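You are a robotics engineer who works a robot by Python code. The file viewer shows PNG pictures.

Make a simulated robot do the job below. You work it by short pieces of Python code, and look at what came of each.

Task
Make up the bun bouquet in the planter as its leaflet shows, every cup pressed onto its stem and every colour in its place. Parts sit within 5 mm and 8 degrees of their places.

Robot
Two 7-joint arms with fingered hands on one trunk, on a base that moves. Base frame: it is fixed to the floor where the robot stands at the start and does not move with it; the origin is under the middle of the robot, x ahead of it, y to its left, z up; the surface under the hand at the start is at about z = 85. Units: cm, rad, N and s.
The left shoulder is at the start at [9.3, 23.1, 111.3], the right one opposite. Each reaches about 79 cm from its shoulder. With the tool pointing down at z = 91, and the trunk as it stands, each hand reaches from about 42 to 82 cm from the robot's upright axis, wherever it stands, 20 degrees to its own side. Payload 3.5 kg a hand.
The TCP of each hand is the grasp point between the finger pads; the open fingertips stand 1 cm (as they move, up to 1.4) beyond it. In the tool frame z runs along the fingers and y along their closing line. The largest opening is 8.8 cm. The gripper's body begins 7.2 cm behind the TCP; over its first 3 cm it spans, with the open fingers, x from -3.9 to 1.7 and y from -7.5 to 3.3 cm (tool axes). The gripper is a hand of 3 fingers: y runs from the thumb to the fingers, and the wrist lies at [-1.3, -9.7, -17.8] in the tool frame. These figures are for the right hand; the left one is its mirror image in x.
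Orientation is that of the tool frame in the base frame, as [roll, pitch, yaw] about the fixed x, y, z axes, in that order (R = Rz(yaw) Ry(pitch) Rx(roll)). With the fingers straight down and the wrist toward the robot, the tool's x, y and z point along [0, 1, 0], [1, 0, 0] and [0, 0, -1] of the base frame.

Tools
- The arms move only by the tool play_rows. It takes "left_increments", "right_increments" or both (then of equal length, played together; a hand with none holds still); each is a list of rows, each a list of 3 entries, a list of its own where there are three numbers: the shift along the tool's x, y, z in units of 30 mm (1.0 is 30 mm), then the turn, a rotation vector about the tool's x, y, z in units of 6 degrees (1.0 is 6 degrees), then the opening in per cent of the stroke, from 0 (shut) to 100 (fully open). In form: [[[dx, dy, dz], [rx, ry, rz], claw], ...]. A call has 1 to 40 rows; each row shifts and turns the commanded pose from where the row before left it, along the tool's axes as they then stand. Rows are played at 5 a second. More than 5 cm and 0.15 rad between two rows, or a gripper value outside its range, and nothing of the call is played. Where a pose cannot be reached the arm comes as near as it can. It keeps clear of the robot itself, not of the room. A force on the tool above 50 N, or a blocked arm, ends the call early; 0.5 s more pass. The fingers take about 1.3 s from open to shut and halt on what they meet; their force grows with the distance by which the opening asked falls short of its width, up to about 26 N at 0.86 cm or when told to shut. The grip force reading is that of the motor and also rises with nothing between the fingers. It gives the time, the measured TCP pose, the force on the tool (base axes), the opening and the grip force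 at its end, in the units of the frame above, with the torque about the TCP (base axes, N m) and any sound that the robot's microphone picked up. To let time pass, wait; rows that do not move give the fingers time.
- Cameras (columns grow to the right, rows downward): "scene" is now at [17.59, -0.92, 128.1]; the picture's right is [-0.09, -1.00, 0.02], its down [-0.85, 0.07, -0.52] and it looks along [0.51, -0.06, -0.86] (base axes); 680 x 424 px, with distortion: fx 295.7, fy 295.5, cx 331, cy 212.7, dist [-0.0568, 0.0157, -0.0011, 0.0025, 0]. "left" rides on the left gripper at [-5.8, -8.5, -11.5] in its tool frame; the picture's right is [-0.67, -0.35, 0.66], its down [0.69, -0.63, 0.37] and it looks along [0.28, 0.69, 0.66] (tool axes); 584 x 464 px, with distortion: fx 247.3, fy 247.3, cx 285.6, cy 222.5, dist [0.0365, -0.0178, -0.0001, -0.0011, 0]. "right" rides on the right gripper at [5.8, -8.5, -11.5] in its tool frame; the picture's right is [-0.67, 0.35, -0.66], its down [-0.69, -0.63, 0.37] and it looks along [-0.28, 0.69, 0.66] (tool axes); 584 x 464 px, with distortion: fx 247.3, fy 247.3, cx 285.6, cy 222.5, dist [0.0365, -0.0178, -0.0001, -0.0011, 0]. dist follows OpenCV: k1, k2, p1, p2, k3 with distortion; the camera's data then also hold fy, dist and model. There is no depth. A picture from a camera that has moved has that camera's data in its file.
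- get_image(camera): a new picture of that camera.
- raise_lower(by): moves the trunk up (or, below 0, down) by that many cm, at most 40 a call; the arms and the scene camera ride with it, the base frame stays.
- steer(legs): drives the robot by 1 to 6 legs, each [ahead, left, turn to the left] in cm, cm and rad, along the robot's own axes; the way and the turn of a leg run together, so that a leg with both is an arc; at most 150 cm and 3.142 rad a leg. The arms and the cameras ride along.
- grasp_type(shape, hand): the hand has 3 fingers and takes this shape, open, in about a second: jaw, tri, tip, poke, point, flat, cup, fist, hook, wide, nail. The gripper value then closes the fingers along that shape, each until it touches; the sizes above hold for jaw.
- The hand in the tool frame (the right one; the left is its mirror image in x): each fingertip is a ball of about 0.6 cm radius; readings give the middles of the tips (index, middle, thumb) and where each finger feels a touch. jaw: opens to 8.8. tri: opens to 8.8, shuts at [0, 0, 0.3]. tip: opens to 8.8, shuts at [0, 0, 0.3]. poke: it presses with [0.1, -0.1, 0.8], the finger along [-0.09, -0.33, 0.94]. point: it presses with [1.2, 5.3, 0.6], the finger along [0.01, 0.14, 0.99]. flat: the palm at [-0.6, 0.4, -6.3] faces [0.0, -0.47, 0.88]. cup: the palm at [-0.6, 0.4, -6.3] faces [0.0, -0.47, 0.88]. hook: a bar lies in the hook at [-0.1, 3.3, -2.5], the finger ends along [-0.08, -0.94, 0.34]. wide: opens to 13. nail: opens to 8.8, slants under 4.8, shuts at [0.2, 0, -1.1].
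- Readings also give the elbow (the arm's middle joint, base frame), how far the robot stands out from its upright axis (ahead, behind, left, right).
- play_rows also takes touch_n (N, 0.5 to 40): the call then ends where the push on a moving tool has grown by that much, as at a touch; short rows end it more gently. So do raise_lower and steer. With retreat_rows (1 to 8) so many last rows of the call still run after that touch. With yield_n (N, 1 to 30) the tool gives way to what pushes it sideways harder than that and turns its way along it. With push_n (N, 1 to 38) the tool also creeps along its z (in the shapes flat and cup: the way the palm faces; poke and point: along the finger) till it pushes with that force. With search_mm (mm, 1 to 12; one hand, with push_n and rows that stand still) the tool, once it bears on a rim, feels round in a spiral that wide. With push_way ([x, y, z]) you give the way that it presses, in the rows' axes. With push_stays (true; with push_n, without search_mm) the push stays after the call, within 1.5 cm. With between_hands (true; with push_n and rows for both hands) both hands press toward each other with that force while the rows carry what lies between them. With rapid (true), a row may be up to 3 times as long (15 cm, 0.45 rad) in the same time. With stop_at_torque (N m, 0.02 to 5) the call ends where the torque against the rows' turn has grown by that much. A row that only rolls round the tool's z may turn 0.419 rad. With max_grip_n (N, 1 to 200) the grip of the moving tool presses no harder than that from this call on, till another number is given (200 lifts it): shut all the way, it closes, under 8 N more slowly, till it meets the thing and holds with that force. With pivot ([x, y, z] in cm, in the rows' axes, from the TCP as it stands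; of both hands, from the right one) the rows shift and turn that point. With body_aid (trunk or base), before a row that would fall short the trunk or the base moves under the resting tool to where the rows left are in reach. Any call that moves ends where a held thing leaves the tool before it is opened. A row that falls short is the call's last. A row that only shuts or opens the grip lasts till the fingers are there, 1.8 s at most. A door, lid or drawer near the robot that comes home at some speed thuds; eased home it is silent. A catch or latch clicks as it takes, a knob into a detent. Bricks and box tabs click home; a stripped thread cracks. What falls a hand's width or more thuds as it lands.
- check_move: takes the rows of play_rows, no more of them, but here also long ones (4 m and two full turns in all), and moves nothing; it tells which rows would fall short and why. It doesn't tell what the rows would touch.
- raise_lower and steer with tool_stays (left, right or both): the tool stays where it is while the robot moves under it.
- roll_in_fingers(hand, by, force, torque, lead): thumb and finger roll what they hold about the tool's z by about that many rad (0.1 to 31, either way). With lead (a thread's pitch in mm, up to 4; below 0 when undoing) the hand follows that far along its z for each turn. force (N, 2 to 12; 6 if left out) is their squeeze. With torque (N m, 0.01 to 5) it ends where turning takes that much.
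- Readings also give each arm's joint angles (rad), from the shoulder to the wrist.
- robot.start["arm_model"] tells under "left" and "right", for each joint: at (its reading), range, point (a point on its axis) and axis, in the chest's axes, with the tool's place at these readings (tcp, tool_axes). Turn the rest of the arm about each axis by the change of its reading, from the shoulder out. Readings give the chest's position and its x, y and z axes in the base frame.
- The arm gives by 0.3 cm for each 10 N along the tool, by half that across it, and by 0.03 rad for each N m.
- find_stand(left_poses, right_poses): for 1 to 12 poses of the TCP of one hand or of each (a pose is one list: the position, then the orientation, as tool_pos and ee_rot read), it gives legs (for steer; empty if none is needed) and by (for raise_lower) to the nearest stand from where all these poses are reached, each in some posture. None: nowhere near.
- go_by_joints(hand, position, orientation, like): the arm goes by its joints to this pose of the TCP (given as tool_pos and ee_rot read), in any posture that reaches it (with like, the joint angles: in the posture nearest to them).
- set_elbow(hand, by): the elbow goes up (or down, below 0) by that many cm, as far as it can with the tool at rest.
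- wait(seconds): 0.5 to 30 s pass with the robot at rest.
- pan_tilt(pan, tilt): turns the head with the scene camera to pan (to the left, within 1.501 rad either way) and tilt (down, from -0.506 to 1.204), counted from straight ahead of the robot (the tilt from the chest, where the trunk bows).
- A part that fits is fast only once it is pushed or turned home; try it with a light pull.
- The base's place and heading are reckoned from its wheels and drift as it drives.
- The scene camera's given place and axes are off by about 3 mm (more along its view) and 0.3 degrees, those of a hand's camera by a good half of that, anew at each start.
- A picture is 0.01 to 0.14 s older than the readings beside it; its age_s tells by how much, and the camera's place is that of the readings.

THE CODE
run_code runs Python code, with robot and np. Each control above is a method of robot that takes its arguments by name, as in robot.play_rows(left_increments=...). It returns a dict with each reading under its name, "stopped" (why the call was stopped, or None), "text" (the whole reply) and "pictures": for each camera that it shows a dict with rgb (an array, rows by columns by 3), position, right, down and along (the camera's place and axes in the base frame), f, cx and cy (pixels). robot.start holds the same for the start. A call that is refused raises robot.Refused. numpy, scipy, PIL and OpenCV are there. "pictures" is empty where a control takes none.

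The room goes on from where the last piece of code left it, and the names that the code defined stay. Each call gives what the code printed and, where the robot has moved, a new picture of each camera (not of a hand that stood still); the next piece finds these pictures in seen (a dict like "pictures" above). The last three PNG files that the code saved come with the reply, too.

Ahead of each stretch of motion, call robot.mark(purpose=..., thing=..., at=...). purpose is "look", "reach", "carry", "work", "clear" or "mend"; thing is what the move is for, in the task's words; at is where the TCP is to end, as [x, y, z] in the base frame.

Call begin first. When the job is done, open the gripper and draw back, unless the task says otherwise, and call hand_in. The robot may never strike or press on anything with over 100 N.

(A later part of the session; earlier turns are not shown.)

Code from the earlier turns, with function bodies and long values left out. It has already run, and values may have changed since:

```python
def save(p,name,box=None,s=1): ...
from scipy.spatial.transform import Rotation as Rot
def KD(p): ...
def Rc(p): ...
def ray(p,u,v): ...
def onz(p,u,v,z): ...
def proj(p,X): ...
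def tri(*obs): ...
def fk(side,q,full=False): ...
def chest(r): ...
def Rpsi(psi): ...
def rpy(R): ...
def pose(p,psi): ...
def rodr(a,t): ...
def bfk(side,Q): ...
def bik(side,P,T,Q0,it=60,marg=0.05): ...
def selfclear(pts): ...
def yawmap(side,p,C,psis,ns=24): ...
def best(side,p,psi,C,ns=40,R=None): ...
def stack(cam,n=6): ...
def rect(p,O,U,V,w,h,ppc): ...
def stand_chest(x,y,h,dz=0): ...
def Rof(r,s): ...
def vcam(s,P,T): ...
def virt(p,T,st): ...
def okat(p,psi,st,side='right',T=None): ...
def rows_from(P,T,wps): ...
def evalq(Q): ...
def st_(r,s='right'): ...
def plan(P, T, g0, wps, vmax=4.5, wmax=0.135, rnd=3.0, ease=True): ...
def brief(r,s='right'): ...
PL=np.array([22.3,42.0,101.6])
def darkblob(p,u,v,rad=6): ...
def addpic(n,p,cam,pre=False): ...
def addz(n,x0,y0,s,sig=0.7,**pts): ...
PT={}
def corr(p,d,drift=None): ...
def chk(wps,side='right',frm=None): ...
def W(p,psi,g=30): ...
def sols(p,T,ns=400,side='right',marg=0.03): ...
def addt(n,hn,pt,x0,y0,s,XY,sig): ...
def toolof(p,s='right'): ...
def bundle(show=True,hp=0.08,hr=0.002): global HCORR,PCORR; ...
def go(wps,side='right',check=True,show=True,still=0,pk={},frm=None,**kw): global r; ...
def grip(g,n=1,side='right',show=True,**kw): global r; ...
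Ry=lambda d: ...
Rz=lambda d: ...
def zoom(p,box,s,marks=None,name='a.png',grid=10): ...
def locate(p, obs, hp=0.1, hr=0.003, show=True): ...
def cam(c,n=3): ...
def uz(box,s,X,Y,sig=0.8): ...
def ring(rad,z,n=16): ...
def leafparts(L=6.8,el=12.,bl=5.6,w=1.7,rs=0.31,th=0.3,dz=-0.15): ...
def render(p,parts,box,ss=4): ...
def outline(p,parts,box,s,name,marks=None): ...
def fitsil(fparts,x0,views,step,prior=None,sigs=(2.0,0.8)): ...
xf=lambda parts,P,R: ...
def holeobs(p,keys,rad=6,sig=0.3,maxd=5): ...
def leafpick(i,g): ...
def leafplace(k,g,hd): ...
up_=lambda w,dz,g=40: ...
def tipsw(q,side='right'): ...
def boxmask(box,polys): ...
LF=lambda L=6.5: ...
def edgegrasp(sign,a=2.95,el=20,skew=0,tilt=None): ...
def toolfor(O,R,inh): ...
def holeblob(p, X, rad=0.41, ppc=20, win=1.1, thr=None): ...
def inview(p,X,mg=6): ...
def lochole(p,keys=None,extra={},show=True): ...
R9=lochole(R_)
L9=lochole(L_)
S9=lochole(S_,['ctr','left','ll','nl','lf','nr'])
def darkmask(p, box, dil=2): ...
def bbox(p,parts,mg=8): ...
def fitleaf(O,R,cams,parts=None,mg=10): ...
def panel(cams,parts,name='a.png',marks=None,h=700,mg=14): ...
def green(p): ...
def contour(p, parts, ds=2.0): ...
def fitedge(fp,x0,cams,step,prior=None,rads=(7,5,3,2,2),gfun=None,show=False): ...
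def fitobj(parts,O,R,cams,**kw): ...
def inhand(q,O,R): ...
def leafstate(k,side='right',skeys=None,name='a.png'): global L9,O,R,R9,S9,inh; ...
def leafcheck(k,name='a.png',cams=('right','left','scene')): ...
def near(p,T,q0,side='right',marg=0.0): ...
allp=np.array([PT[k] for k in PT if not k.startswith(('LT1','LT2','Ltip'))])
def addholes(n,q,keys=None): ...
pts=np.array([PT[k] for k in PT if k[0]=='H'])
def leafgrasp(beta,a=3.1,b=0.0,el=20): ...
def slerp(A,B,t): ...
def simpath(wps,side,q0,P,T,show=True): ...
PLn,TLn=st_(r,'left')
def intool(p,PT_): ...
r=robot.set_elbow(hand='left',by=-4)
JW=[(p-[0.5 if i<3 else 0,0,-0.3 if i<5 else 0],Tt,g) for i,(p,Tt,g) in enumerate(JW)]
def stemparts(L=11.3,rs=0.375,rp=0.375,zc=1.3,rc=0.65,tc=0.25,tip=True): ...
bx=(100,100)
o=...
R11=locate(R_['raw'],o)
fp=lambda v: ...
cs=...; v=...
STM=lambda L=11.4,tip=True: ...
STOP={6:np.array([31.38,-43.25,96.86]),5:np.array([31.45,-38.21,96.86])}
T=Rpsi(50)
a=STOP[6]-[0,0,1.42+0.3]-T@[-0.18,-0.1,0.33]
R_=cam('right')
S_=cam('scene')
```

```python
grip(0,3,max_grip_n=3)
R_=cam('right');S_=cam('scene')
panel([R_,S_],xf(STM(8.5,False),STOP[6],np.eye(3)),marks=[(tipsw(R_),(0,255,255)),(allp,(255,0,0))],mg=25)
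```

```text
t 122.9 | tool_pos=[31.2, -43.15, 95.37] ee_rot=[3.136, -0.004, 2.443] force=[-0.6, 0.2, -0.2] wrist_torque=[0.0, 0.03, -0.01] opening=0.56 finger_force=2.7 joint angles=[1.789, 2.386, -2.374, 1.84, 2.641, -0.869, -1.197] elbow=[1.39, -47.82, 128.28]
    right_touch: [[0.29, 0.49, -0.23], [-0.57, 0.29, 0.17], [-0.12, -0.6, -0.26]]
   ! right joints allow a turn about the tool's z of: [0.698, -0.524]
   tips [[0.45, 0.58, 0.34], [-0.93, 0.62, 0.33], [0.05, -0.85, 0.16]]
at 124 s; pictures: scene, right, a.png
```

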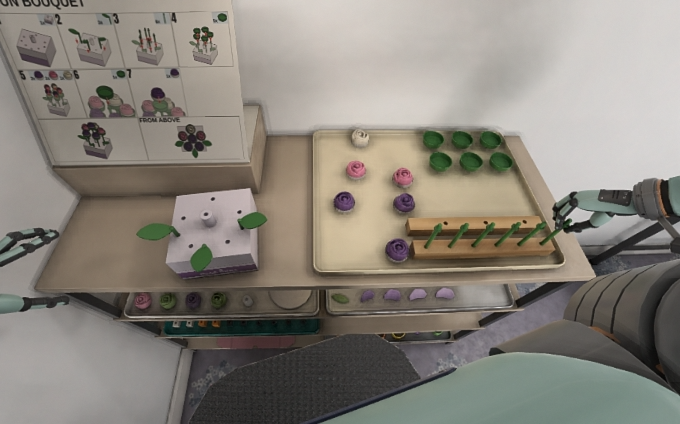

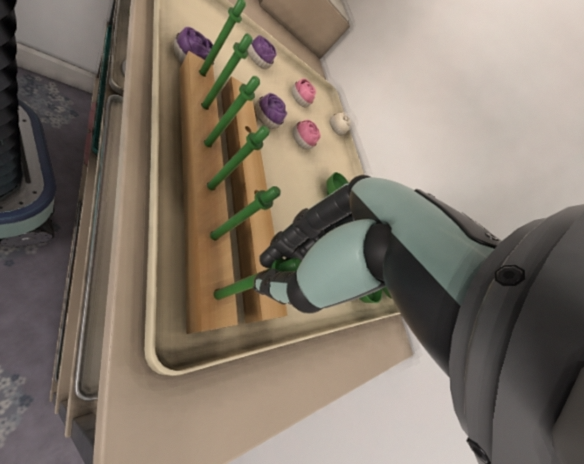

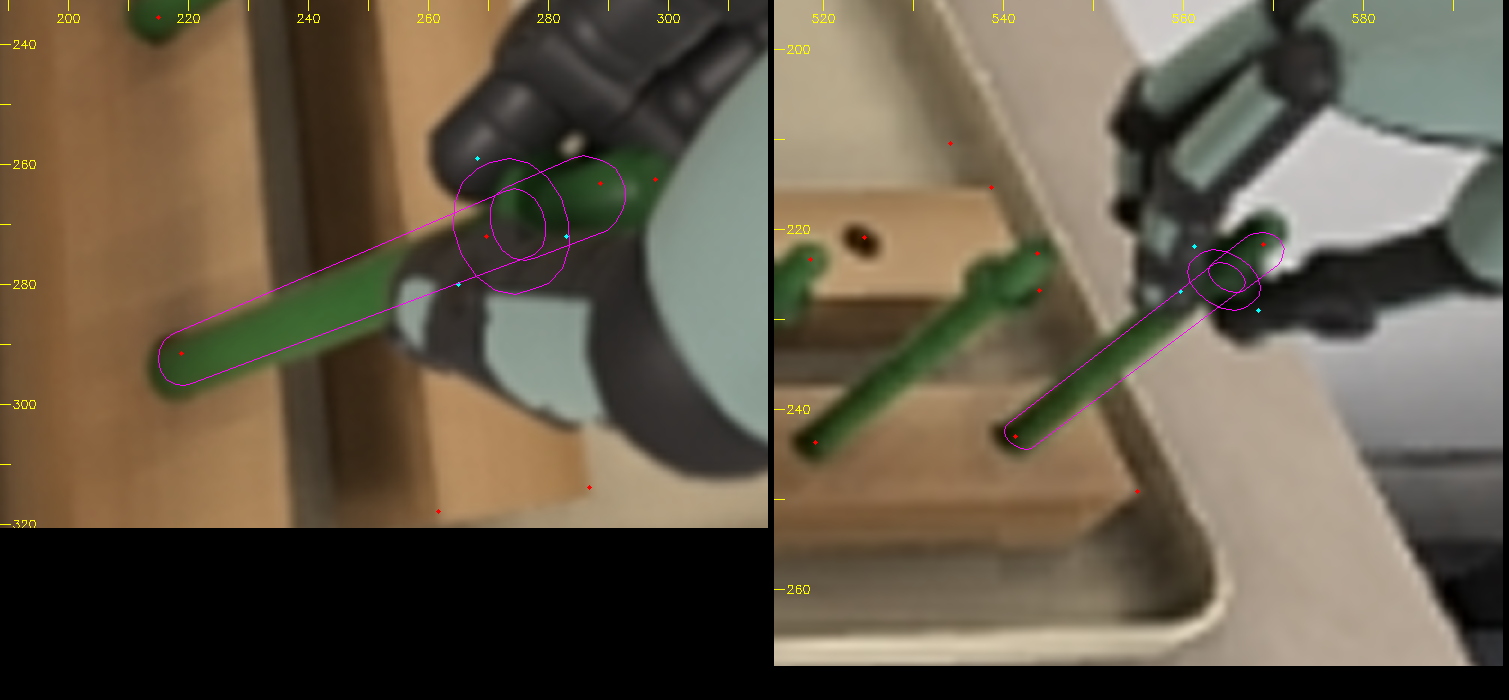

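```python
P,T=st_(r);h=PT['Hleft']
robot.mark(purpose='carry',thing='first stem',at=[h[0],h[1],98.8])
go([(P+[0,0,4.0],T,0)],pk=dict(vmax=1.3),still=1)
R_=cam('right');S_=lochole(cam('scene'),['far','right','nr','nl','left','ctr'],show=False);Ph,Th=R_['tool']
def fitrod(parts,O,R,cams,**kw):
    fp=lambda v:xf(parts,O+v[:3],Rot.from_rotvec([v[3],v[4],0]).as_matrix()@R)
    v,c=fitedge(fp,np.zeros(5),cams,[.03]*3+[.005]*2,**kw)
    return O+v[:3],Rot.from_rotvec([v[3],v[4],0]).as_matrix()@R,c
O,R,c=fitrod(STM(),Ph+Th@[-0.15,-0.1,-1.75],np.eye(3),[R_,S_]);print(O,R[:,2],c);inh=inhand(R_,O,R);print(inh[0],inh[1][:,2])
panel([R_,S_],xf(STM(),O,R),marks=[(tipsw(R_),(0,255,255)),(allp,(255,0,0))],mg=25)
```

```text
t 125.6 | tool_pos=[31.0, -43.07, 99.3] ee_rot=[3.136, -0.004, 2.443] force=[-0.2, -0.8, -0.3] wrist_torque=[-0.02, 0.05, 0.01] opening=0.35 finger_force=3.2 joint angles=[1.695, 2.436, -2.182, 1.888, 2.644, -0.972, -1.079] elbow=[-0.01, -47.28, 129.09]
    right_touch: [[0.1, 0.32, -0.08], [-0.55, 0.18, 0.16], [-0.06, -0.68, -0.16]]
   ! right joints allow a turn about the tool's z of: [0.698, -1.047]
[ 31.67 -43.44 101.  ] [ 0.1  -0.02  0.99] ([68, 50], 0.22)
[-0.56  0.22 -1.73] [-0.09  0.06 -0.99]
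at 127 s; pictures: scene, right, a.png
```

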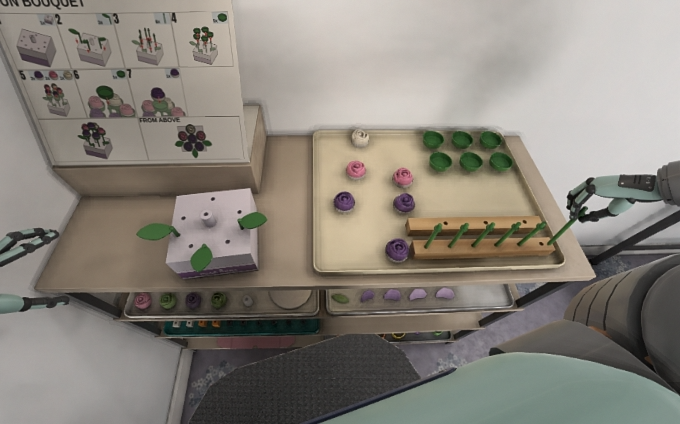

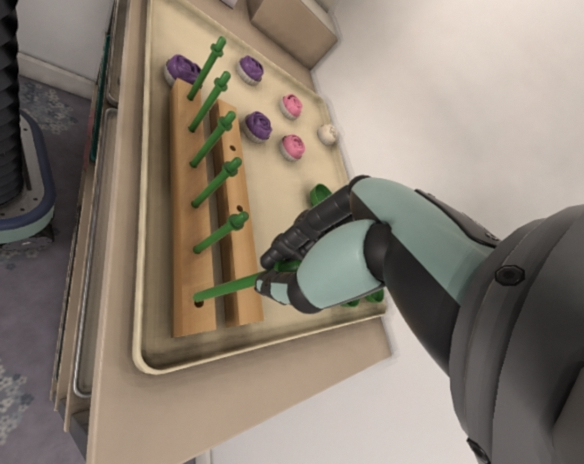

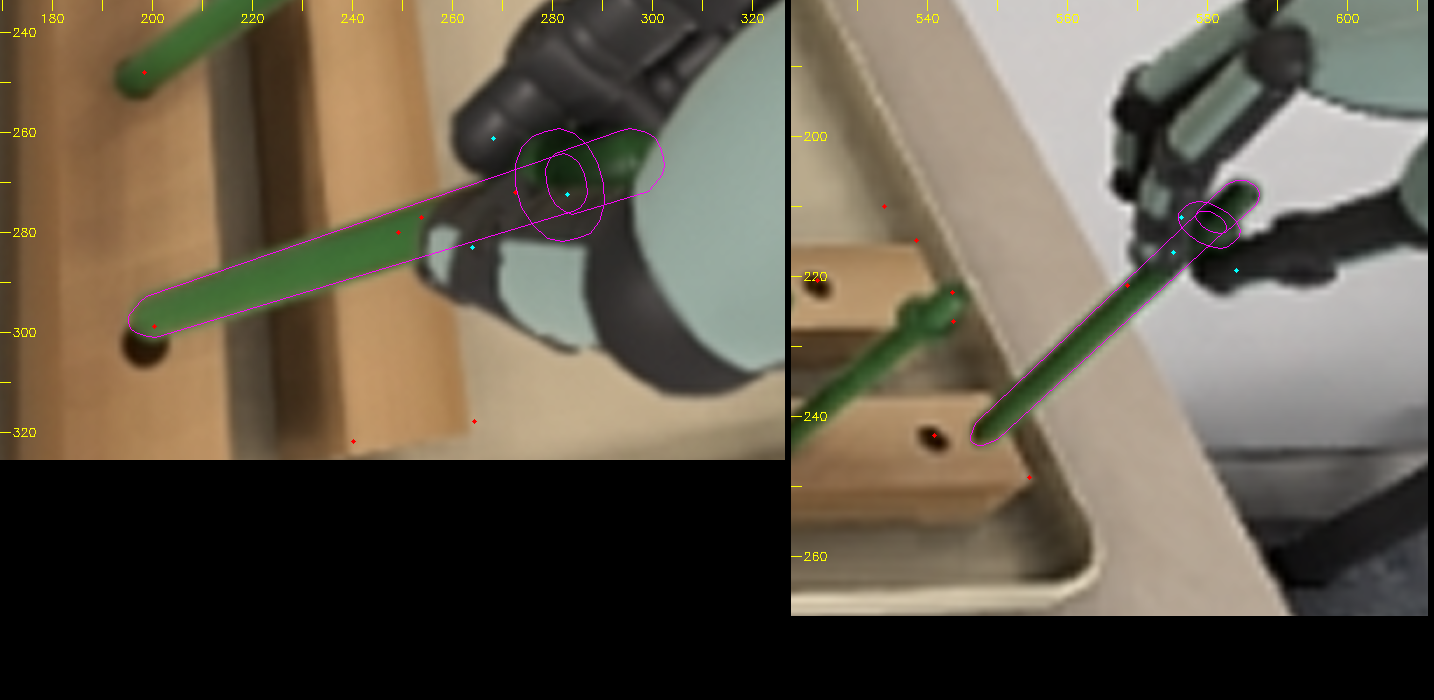

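```python
def align(a,b):
    c=np.cross(a,b);s=np.linalg.norm(c);return np.eye(3) if s<1e-9 else rodr(c/s,np.arctan2(s,a@b))
def rodpose(top,inh,Tnom,frac=1.0):
    # tool pose near Tnom that puts the rod's top at `top`, upright
    A=align(Tnom@inh[1][:,2],np.array([0,0,1.]));T=Rot.from_rotvec(Rot.from_matrix(A).as_rotvec()*frac).as_matrix()@Tnom
    return top-T@inh[0],T
SL=11.4
b=rodpose(h+[0,0,SL+1.0],inh,Rpsi(55));P,T=st_(r)
go([(P+[3,0,7],T,0),(np.array([41,-5,109.5]),slerp(T,b[1],0.5),0),up_(b,5.5,0),up_(b,0,0)],pk=dict(rnd=6,vmax=3.6),still=1)
def stemstate(k,name='a.png',L=None):
    global R9,L9,S9,O,R,inh
    R9=lochole(cam('right'),FREE,show=False);L9=lochole(cam('left'),FREE,show=False);S9=lochole(cam('scene'),FREE,show=False)
    Ph,Th=R9['tool'];h=PT['H'+k];Op=Ph+Th@inh[0];Lv=min(SL,Op[2]-h[2]-0.2) if Op[2]-h[2]<SL-0.3 else None
    parts=STM(SL) if Lv is None else STM(Lv,False);cams=[R9,L9,S9]
    O,R,c=fitrod(parts,Op,Th@inh[1],cams,rads=(9,7,5,3,2,2));inh=inhand(R9,O,R)
    print('top-hole',O-h,'tip-hole',O-SL*R[:,2]-h,'tilt %.1f'%np.degrees(np.arccos(R[2,2])),c,'in hand',inh[0],inh[1][:,2])
    panel(cams,xf(parts,O,R),name,marks=[(pts,(255,0,0))])
FREE=['far','right','nr','nl','left','ctr']
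stemstate('left')
```

```text
t 135.3 | tool_pos=[36.04, 30.04, 103.42] ee_rot=[3.091, 0.087, 2.523] force=[-0.2, 1.2, 0.1] wrist_torque=[0.01, -0.01, -0.04] opening=0.07 finger_force=3.4 joint angles=[1.785, 0.318, -1.524, 1.548, 1.36, -1.175, 1.442] elbow=[33.67, -6.33, 127.17]
    right_touch: [[0.05, 0.19, 0.1], [-0.71, 0.27, 0.22], [-0.1, -0.56, -0.11]]
   ! right joints allow a turn about the tool's z of: [1.047, -1.745]
top-hole [ 0.51 -0.01 12.36] tip-hole [-0.33  0.4   0.99] tilt 4.7 ([69, 82, 32], 0.11) in hand [-0.88  0.27 -1.85] [-0.17  0.06 -0.98]
at 137 s; pictures: scene, right, a.png
```

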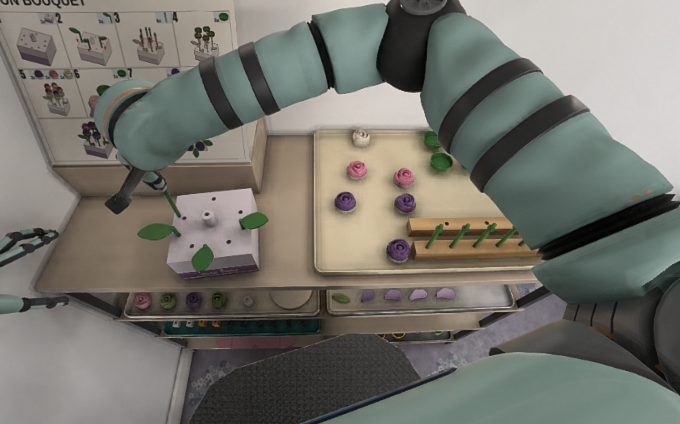

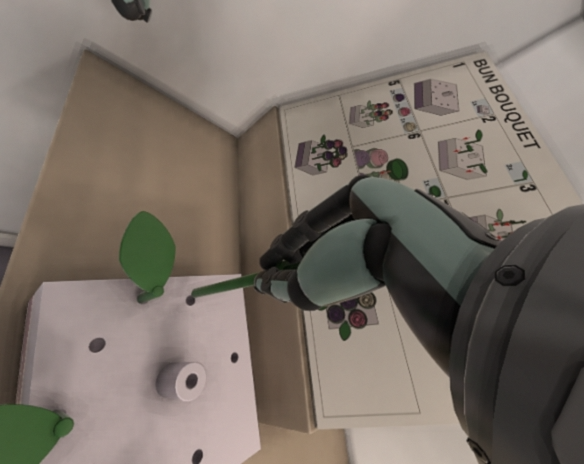

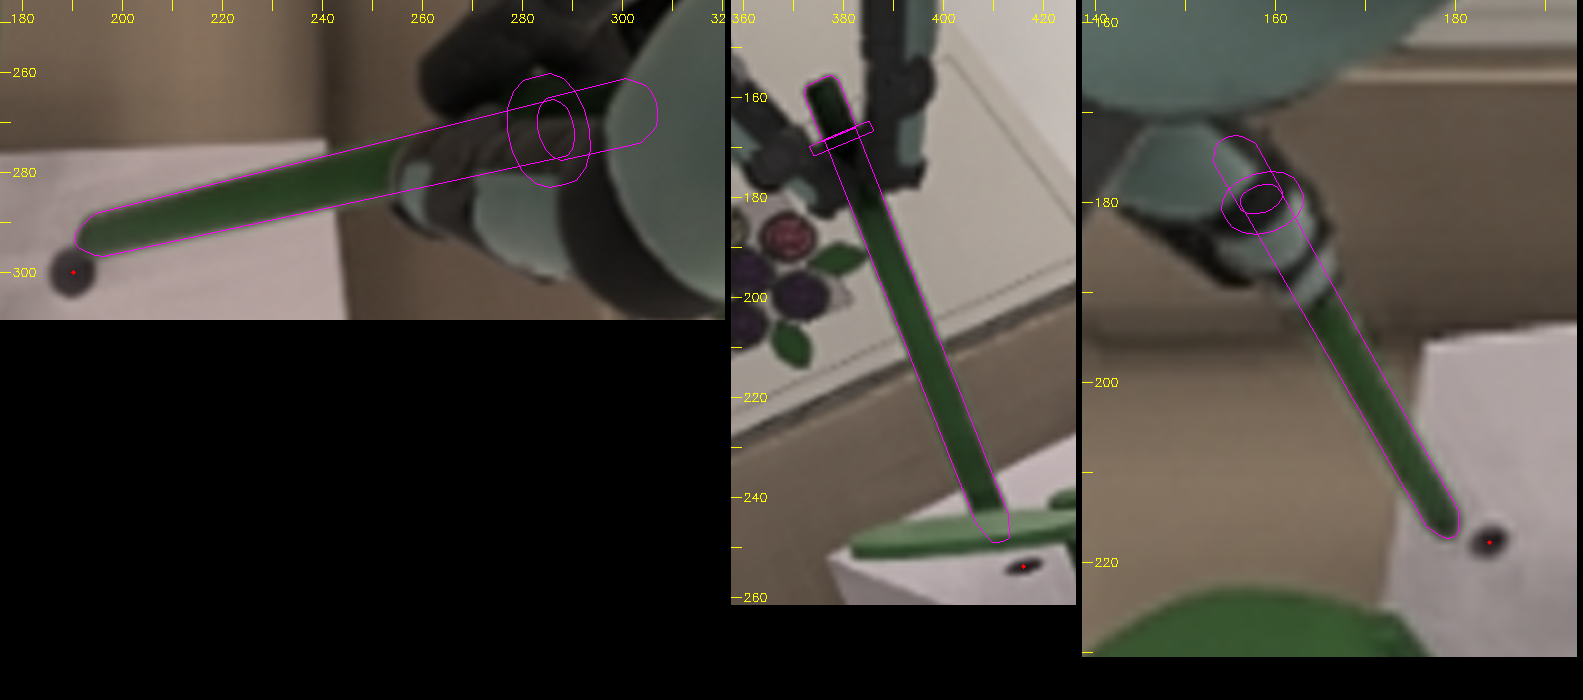

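```python
Ph,Th=R9['tool']
b1=rodpose(h+[0,0,SL+0.35],inh,Th);b2=(b1[0]-[0,0,2.6],b1[1])
go([up_(b1,0,0),up_(b2,0,0)],frm=R9['tool'],pk=dict(vmax=0.7,wmax=0.045,rnd=0),touch_n=2.5,check=False)
stemstate('left')
```

```text
t 140.9 | tool_pos=[35.81, 29.94, 100.11] ee_rot=[3.072, 0.165, 2.523] force=[0.4, 0.5, -0.6] wrist_torque=[-0.01, -0.01, 0.02] opening=0.07 finger_force=3.1 joint angles=[1.758, 0.265, -1.581, 1.555, 1.244, -1.215, 1.525] elbow=[33.24, -5.44, 126.14]
    right_touch: [[-0.03, 0.24, 0.13], [-0.69, 0.24, 0.28], [-0.24, -0.57, 0.1]]
   ! right joints allow a turn about the tool's z of: [1.047, -1.745]
top-hole [-0.02 -0.03  9.07] tip-hole [-0.09  0.04 -2.33] tilt 0.5 ([56, 64, 22], 0.12) in hand [-0.86  0.27 -1.64] [-0.17  0.07 -0.98]
at 143 s; pictures: scene, right, a.png
```

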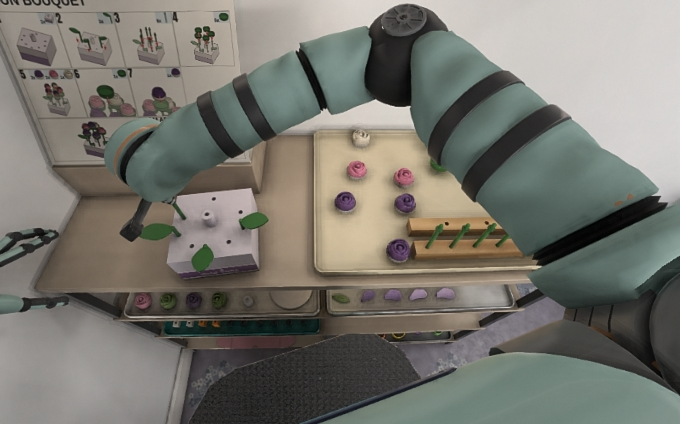

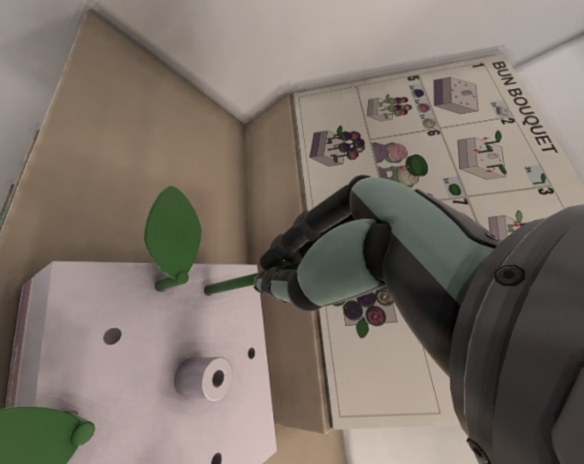

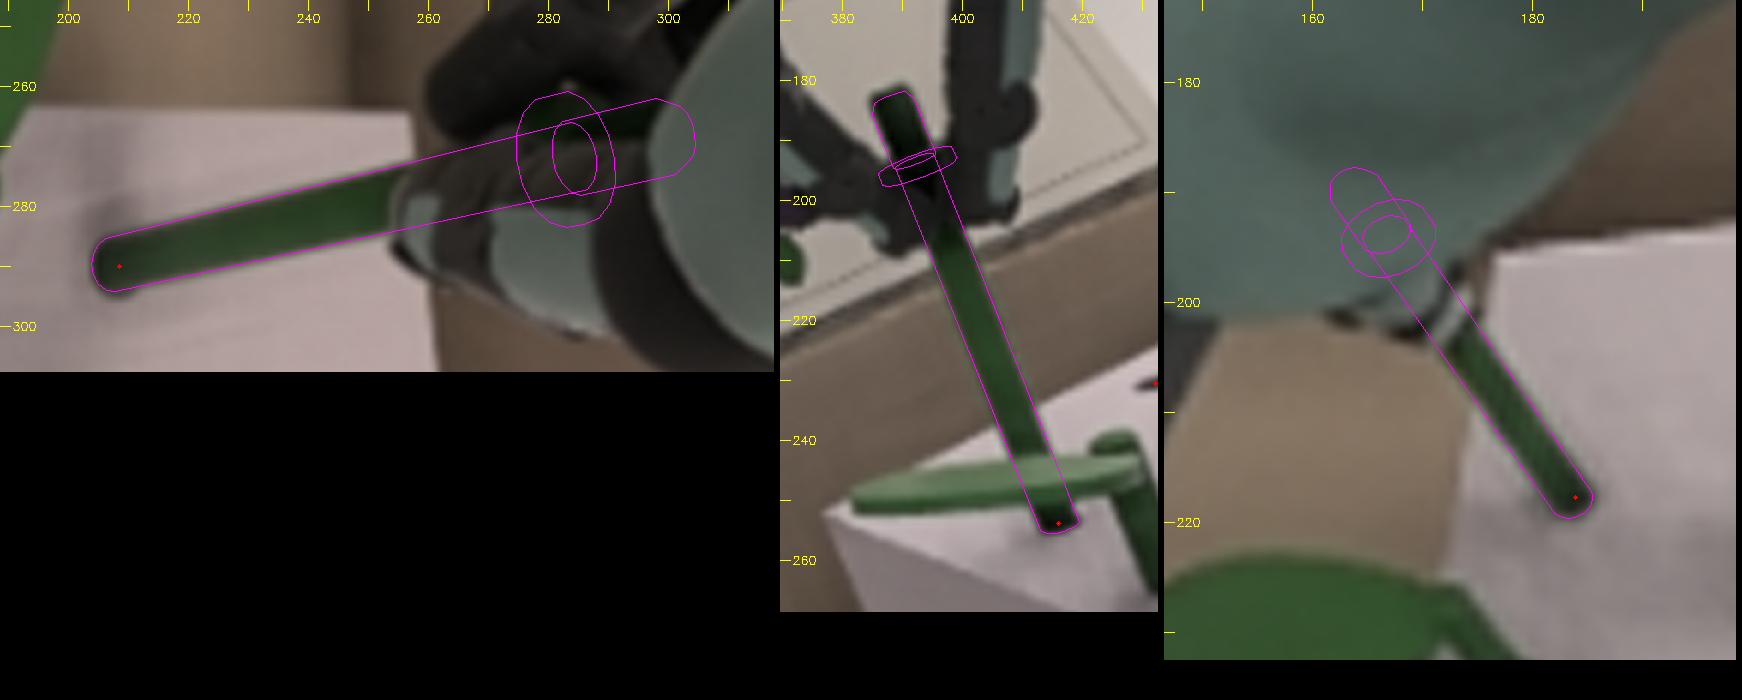

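```python
P,T=st_(r)
go([(P-[0,0,1.65],T,0)],pk=dict(vmax=0.6,rnd=0,ease=False),touch_n=2,check=False)
P,T=st_(r)
robot.mark(purpose='clear',thing='first stem',at=(P+[0,0,5]).tolist())
grip(28,show=False)
go([(P+[0,0,5.5],slerp(T,Rpsi(55),0.5),30)],pk=dict(vmax=2.5))
STEM={}
def stemcheck(keys,name='a.png',cams=('right','left','scene'),show=True):
    cs=[lochole(cam(c),FREE,show=False) for c in cams];ps=[]
    for k in keys:
        h=PT['H'+k];cc=[p for p in cs if inview(p,h+[0,0,5])];O0,R0=STEM.get(k,(h+[0,0,7.4],np.eye(3)));parts=STM(7.1,False)
        O,R,c=fitrod(parts,O0,R0,cc,rads=(5,3,2,2));STEM[k]=(O,R);ps+=xf(parts,O,R)
        print(k,'top-hole',O-h,'tilt %.1f'%np.degrees(np.arccos(R[2,2])),c)
    if show: panel(cc,ps,name)
    return cs
FREE.remove('left');_=stemcheck(['left'])
```

```text
t 145.8 | tool_pos=[35.82, 29.93, 98.53] ee_rot=[3.072, 0.165, 2.523] force=[-0.6, -0.6, 1.2] wrist_torque=[-0.02, 0.0, 0.02] opening=0.07 finger_force=3.3 joint angles=[1.726, 0.248, -1.597, 1.538, 1.201, -1.203, 1.534] elbow=[33.23, -5.14, 124.77]
    right_touch: [[0.03, 0.21, 0.11], [-0.78, 0.38, 0.19], [-0.26, -0.51, 0.13]]
   ! right joints allow a turn about the tool's z of: [1.222, -1.745]
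t 149.0 | tool_pos=[35.64, 29.98, 103.99] ee_rot=[3.111, 0.086, 2.53] force=[-0.5, 1.0, -0.2] wrist_torque=[0.0, 0.01, 0.0] opening=2.32 finger_force=0.0 joint angles=[1.806, 0.318, -1.518, 1.55, 1.403, -1.189, 1.431] elbow=[33.71, -6.14, 128.05]
   ! right joints allow a turn about the tool's z of: [1.047, -1.745]
left top-hole [-0.08 -0.03  7.4 ] tilt 0.1 ([58, 57, 28], 0.14)
at 151 s; pictures: scene, right, a.png
```

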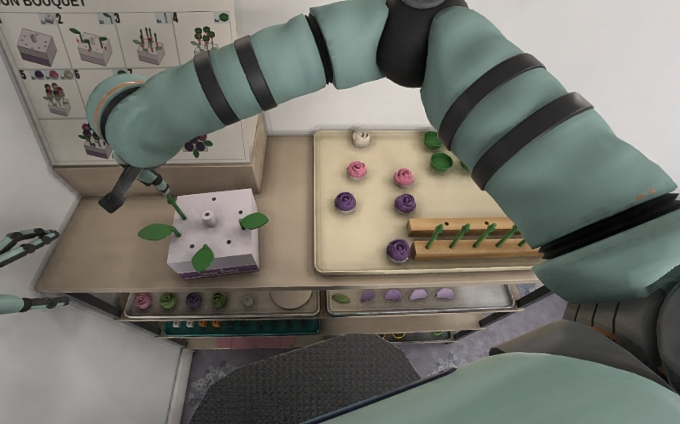

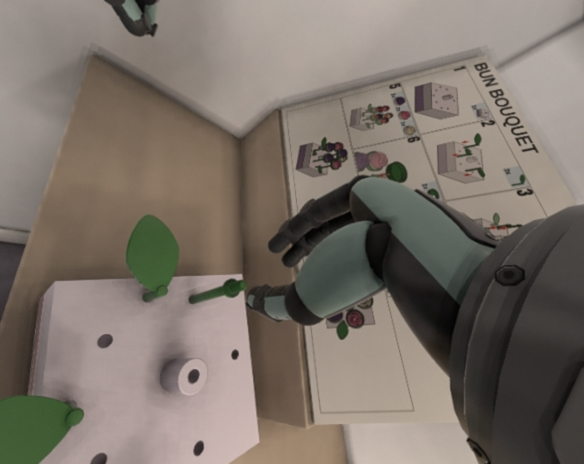

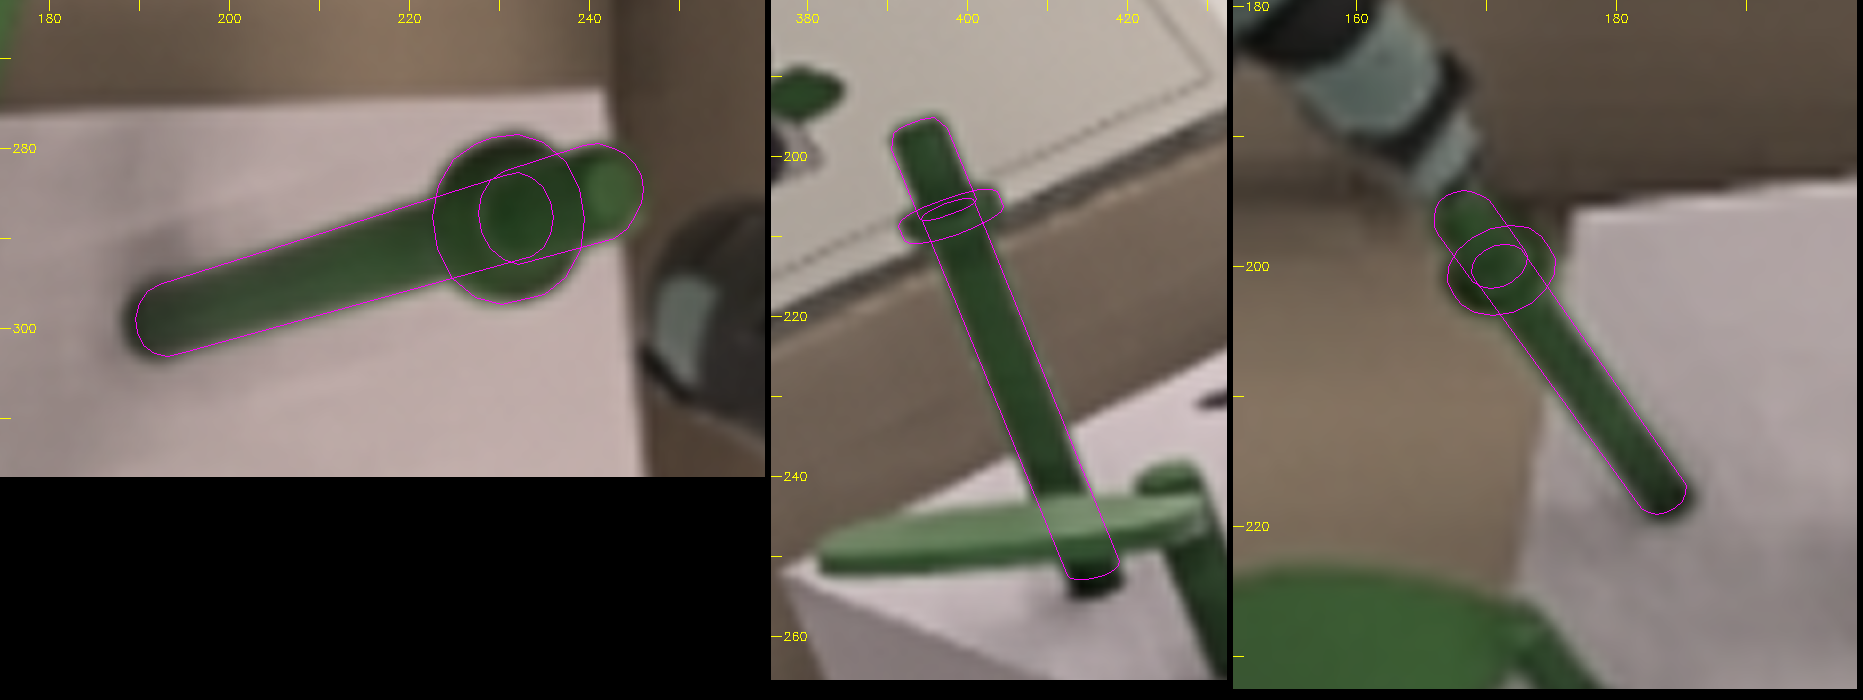

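```python
for i in (1,2,3,4): STOP[i]=np.array([PT['ST%d'%i][0],PT['ST%d'%i][1]-0.03,96.85])
def stem_fetch(i,psi,via):
    global R_,inh
    T=Rpsi(psi);gofs=lambda top:top-[0,0,1.42+0.45]-T@[-0.18,-0.1,0.33];a=gofs(STOP[i])
    robot.mark(purpose='reach',thing='stem',at=a.tolist())
    go(via+[(a+[0,0,7],T,30),(a+[0,0,2.8],T,28)],pk=dict(rnd=7),still=1)
    R_=cam('right',2);parts=STM(8.4,False)
    v,c=fitedge(lambda v:xf(parts,STOP[i]+[v[0],v[1],0],np.eye(3)),[0,0],[R_],[.03,.03],rads=(6,4,2,2));print('stem seen off by',v,c)
    assert np.abs(v).max()<0.45 and c[0][0]>30
    a=gofs(STOP[i]+[v[0],v[1],0])
    go([(a,T,24)],frm=R_['tool'],pk=dict(vmax=1.6),check=False,show=False)
    grip(3,2)
def stem_lift():
    global R_,S_,inh,O,R
    P,T=st_(r);go([(P+[0,0,4.0],T,3)],pk=dict(vmax=1.4),still=1,check=False)
    R_=cam('right',2);S_=lochole(cam('scene',3),FREE,show=False);Ph,Th=R_['tool']
    O,R,c=fitrod(STM(),Ph+Th@[-0.15,-0.1,-1.6],np.eye(3),[R_,S_]);inh=inhand(R_,O,R);print('in hand',inh[0],inh[1][:,2],c)
    panel([R_,S_],xf(STM(),O,R),marks=[(tipsw(R_),(0,255,255))],mg=25)
stem_fetch(5,58,[W((39,15,107),55,30),W((38,-20,106),58,30)])
robot.mark(purpose='carry',thing='stem',at=[40.8,24.9,98.6])
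stem_lift()
```

```text
t 155.8 | tool_pos=[31.31, -37.94, 98.03] ee_rot=[3.14, 0.002, 2.584] force=[0.0, 0.4, 0.3] wrist_torque=[-0.02, -0.01, 0.02] opening=2.24 finger_force=0.1 joint angles=[1.571, 2.332, -2.152, 2.011, 2.658, -0.822, -1.201] elbow=[2.77, -47.24, 131.27]
   ! right joints allow a turn about the tool's z of: [0.698, -3.665]
stem seen off by [-0.04 -0.08] ([62], 0.46)
t 158.7 | tool_pos=[31.37, -37.97, 95.28] ee_rot=[3.138, 0.002, 2.584] force=[0.3, 0.8, 0.8] wrist_torque=[0.01, -0.01, -0.08] opening=0.4 finger_force=3.2 joint angles=[1.634, 2.286, -2.283, 1.977, 2.667, -0.752, -1.29] elbow=[4.17, -47.41, 130.42]
    right_touch: [[0.2, 0.57, -0.08], [-0.6, 0.4, 0.18], [-0.1, -0.55, -0.25]]
   ! right joints allow a turn about the tool's z of: [0.698, -0.873]
   tips [[0.53, 0.64, 0.27], [-0.9, 0.67, 0.32], [-0.05, -0.75, 0.23]]
t 160.3 | tool_pos=[31.23, -38.06, 99.22] ee_rot=[-3.139, -0.006, 2.582] force=[-0.3, -0.1, -0.5] wrist_torque=[0.0, 0.02, 0.04] opening=0.34 finger_force=2.3 joint angles=[1.562, 2.354, -2.094, 2.016, 2.656, -0.881, -1.14] elbow=[2.41, -47.05, 131.38]
    right_touch: [[0.11, 0.55, -0.1], [-0.6, 0.38, 0.15], [-0.06, -0.46, -0.13]]
   ! right joints allow a turn about the tool's z of: [0.698, -3.665]
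in hand [-0.49  0.43 -1.76] [-0.09  0.09 -0.99] ([80, 47], 0.23)
at 161 s; pictures: scene, right, a.png
```

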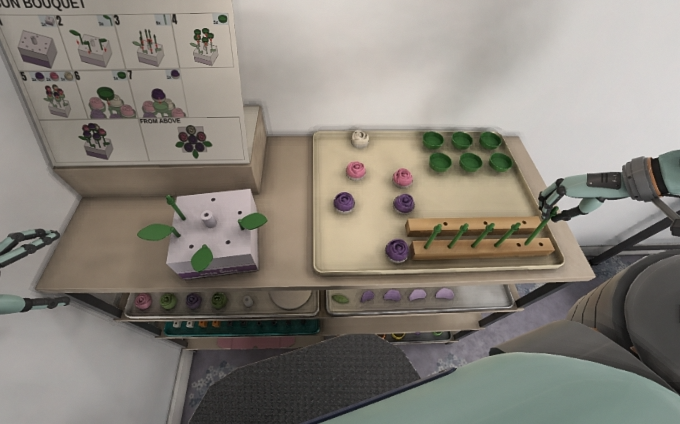

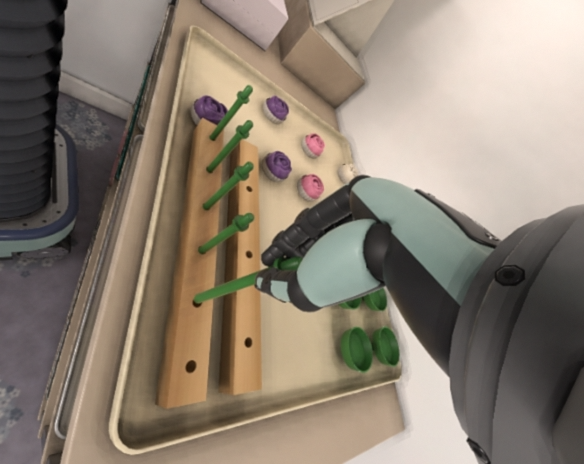

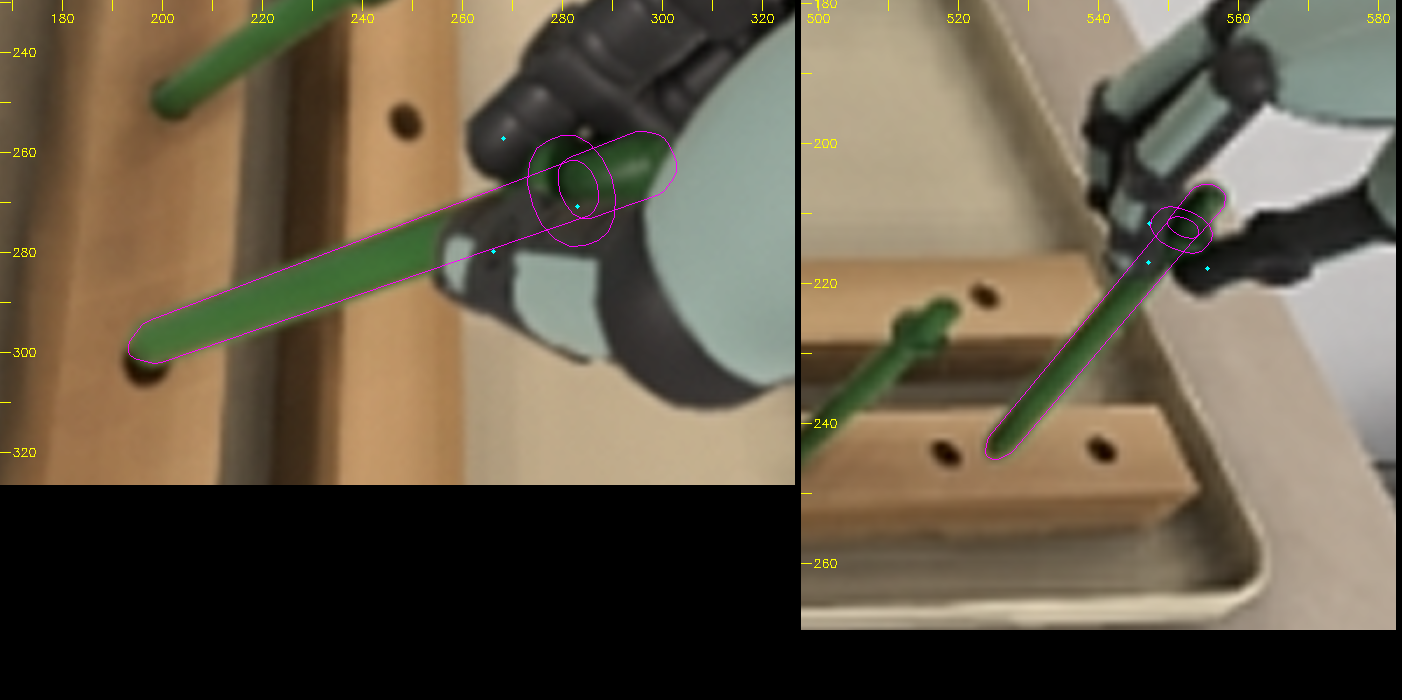

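```python
def stem_carry(k,psi,via=None,dz=5.5):
    global b,h
    h=PT['H'+k];b=rodpose(h+[0,0,SL+1.0],inh,Rpsi(psi));P,T=st_(r)
    go([(P+[3.5,0,7],T,3),(np.array(via if via is not None else [42,-3,109.5]),slerp(T,b[1],0.6),3),up_(b,dz,3),up_(b,0,3)],pk=dict(rnd=6,vmax=3.6),still=2)
    stemstate(k)
stem_carry('far',55)
```

```text
t 168.9 | tool_pos=[40.31, 24.76, 103.56] ee_rot=[3.047, 0.092, 2.529] force=[-0.5, 0.0, -0.2] wrist_torque=[0.02, 0.01, 0.03] opening=0.51 finger_force=3.4 joint angles=[1.689, 0.513, -1.487, 1.684, 1.264, -1.136, 1.367] elbow=[35.7, -12.86, 126.48]
    right_touch: [[0.1, 0.5, 0.07], [-0.61, 0.35, 0.16], [-0.11, -0.28, 0.03]]
   ! right joints allow a turn about the tool's z of: [1.571, -1.92]
top-hole [-0.03 -0.07 12.69] tip-hole [-0.09  0.16  1.29] tilt 1.2 ([72, 83, 29], 0.26) in hand [-0.61  0.41 -2.01] [-0.11  0.08 -0.99]
at 170 s; pictures: scene, right, a.png
```

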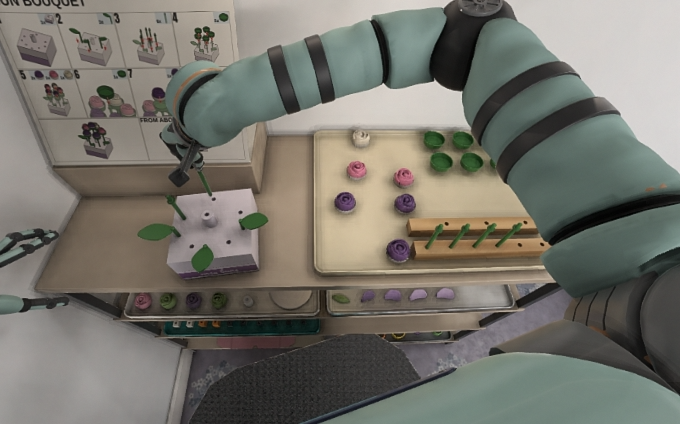

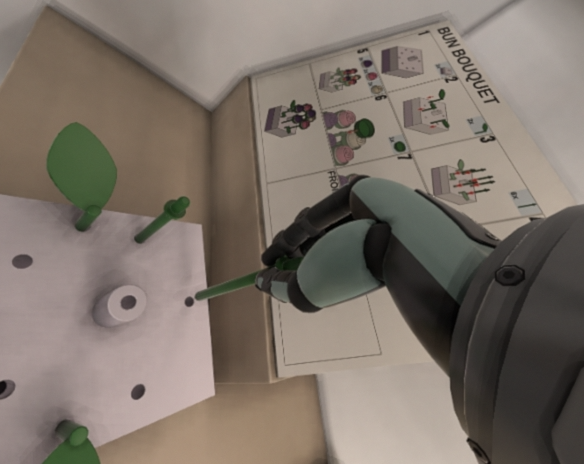

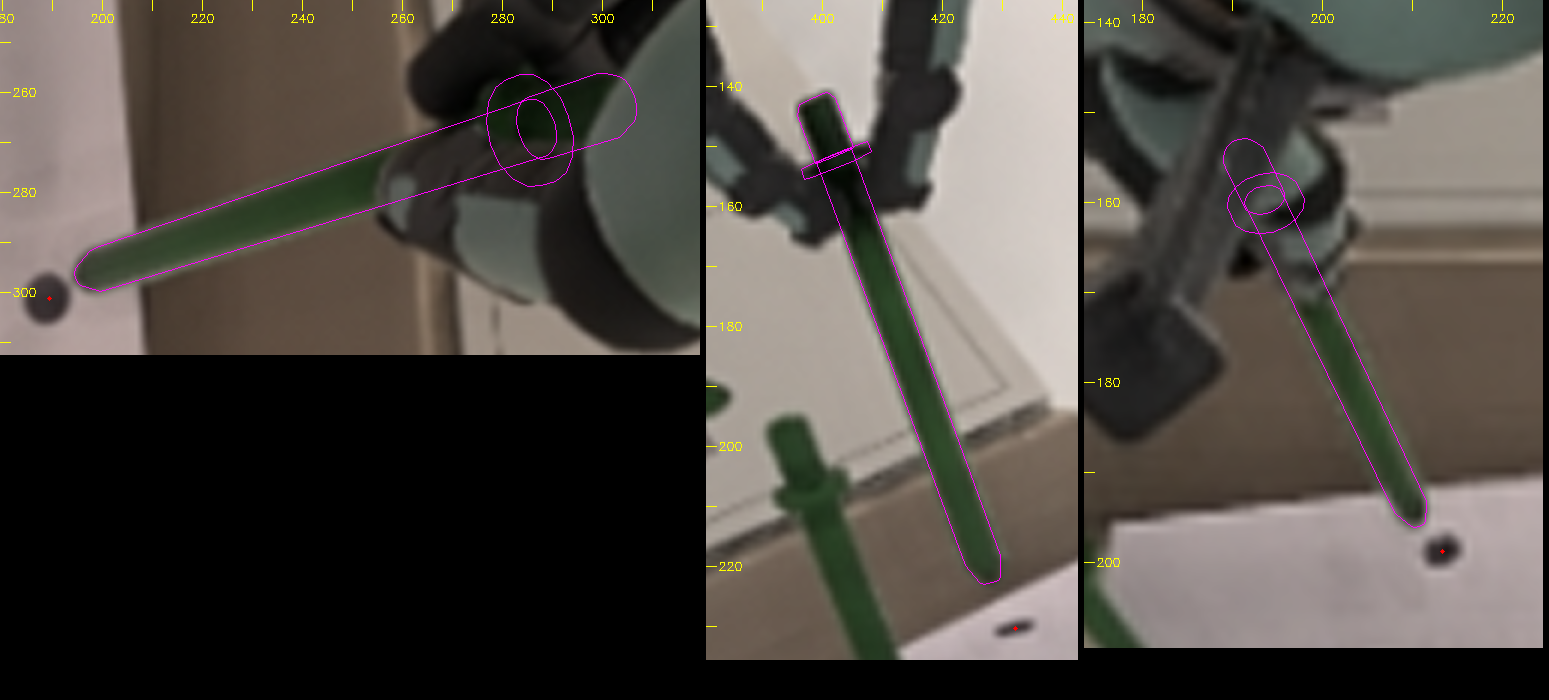

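```python
def stem_insert(k):
    global inh
    h=PT['H'+k];Ph,Th=R9['tool']
    b1=rodpose(h+[0,0,SL+0.45],inh,Th);b2=(b1[0]-[0,0,4.3],b1[1])
    go([up_(b1,0,3),up_(b2,0,3)],frm=R9['tool'],pk=dict(vmax=0.7,wmax=0.045,rnd=0),touch_n=2.5,check=False)
    stemstate(k);d=O-h
    if d[2]<8.3 and np.hypot(*d[:2])<0.4:
        P,T=st_(r);robot.mark(purpose='clear',thing='stem',at=(P+[0,0,5]).tolist())
        grip(26,show=False);go([(P+[0,0,5.0],slerp(T,Rpsi(55),0.4),30)],pk=dict(vmax=2.5),show=False,check=False)
        FREE.remove(k);stemcheck([k],'b.png');return True
    print('NOT IN');return False
stem_insert('far')
```

```text
t 175.1 | tool_pos=[40.32, 24.79, 98.65] ee_rot=[3.059, 0.106, 2.527] force=[1.0, 0.0, -0.2] wrist_torque=[-0.01, -0.03, -0.02] opening=0.51 finger_force=3.6 joint angles=[1.602, 0.461, -1.527, 1.642, 1.145, -1.115, 1.389] elbow=[35.76, -11.75, 123.09]
    right_touch: [[0.04, 0.45, 0.14], [-0.58, 0.34, 0.2], [-0.14, -0.25, 0.03]]
   ! right joints allow a turn about the tool's z of: [1.396, -1.92]
top-hole [-0.06  0.05  7.56] tip-hole [-0.06 -0.04 -3.84] tilt 0.4 ([55, 55, 14], 0.2) in hand [-0.52  0.42 -1.83] [-0.1   0.09 -0.99]
far top-hole [-0.18  0.1   7.43] tilt 1.2 ([59, 57, 28], 0.19)
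at 181 s; pictures: scene, right, a.png, b.png
```

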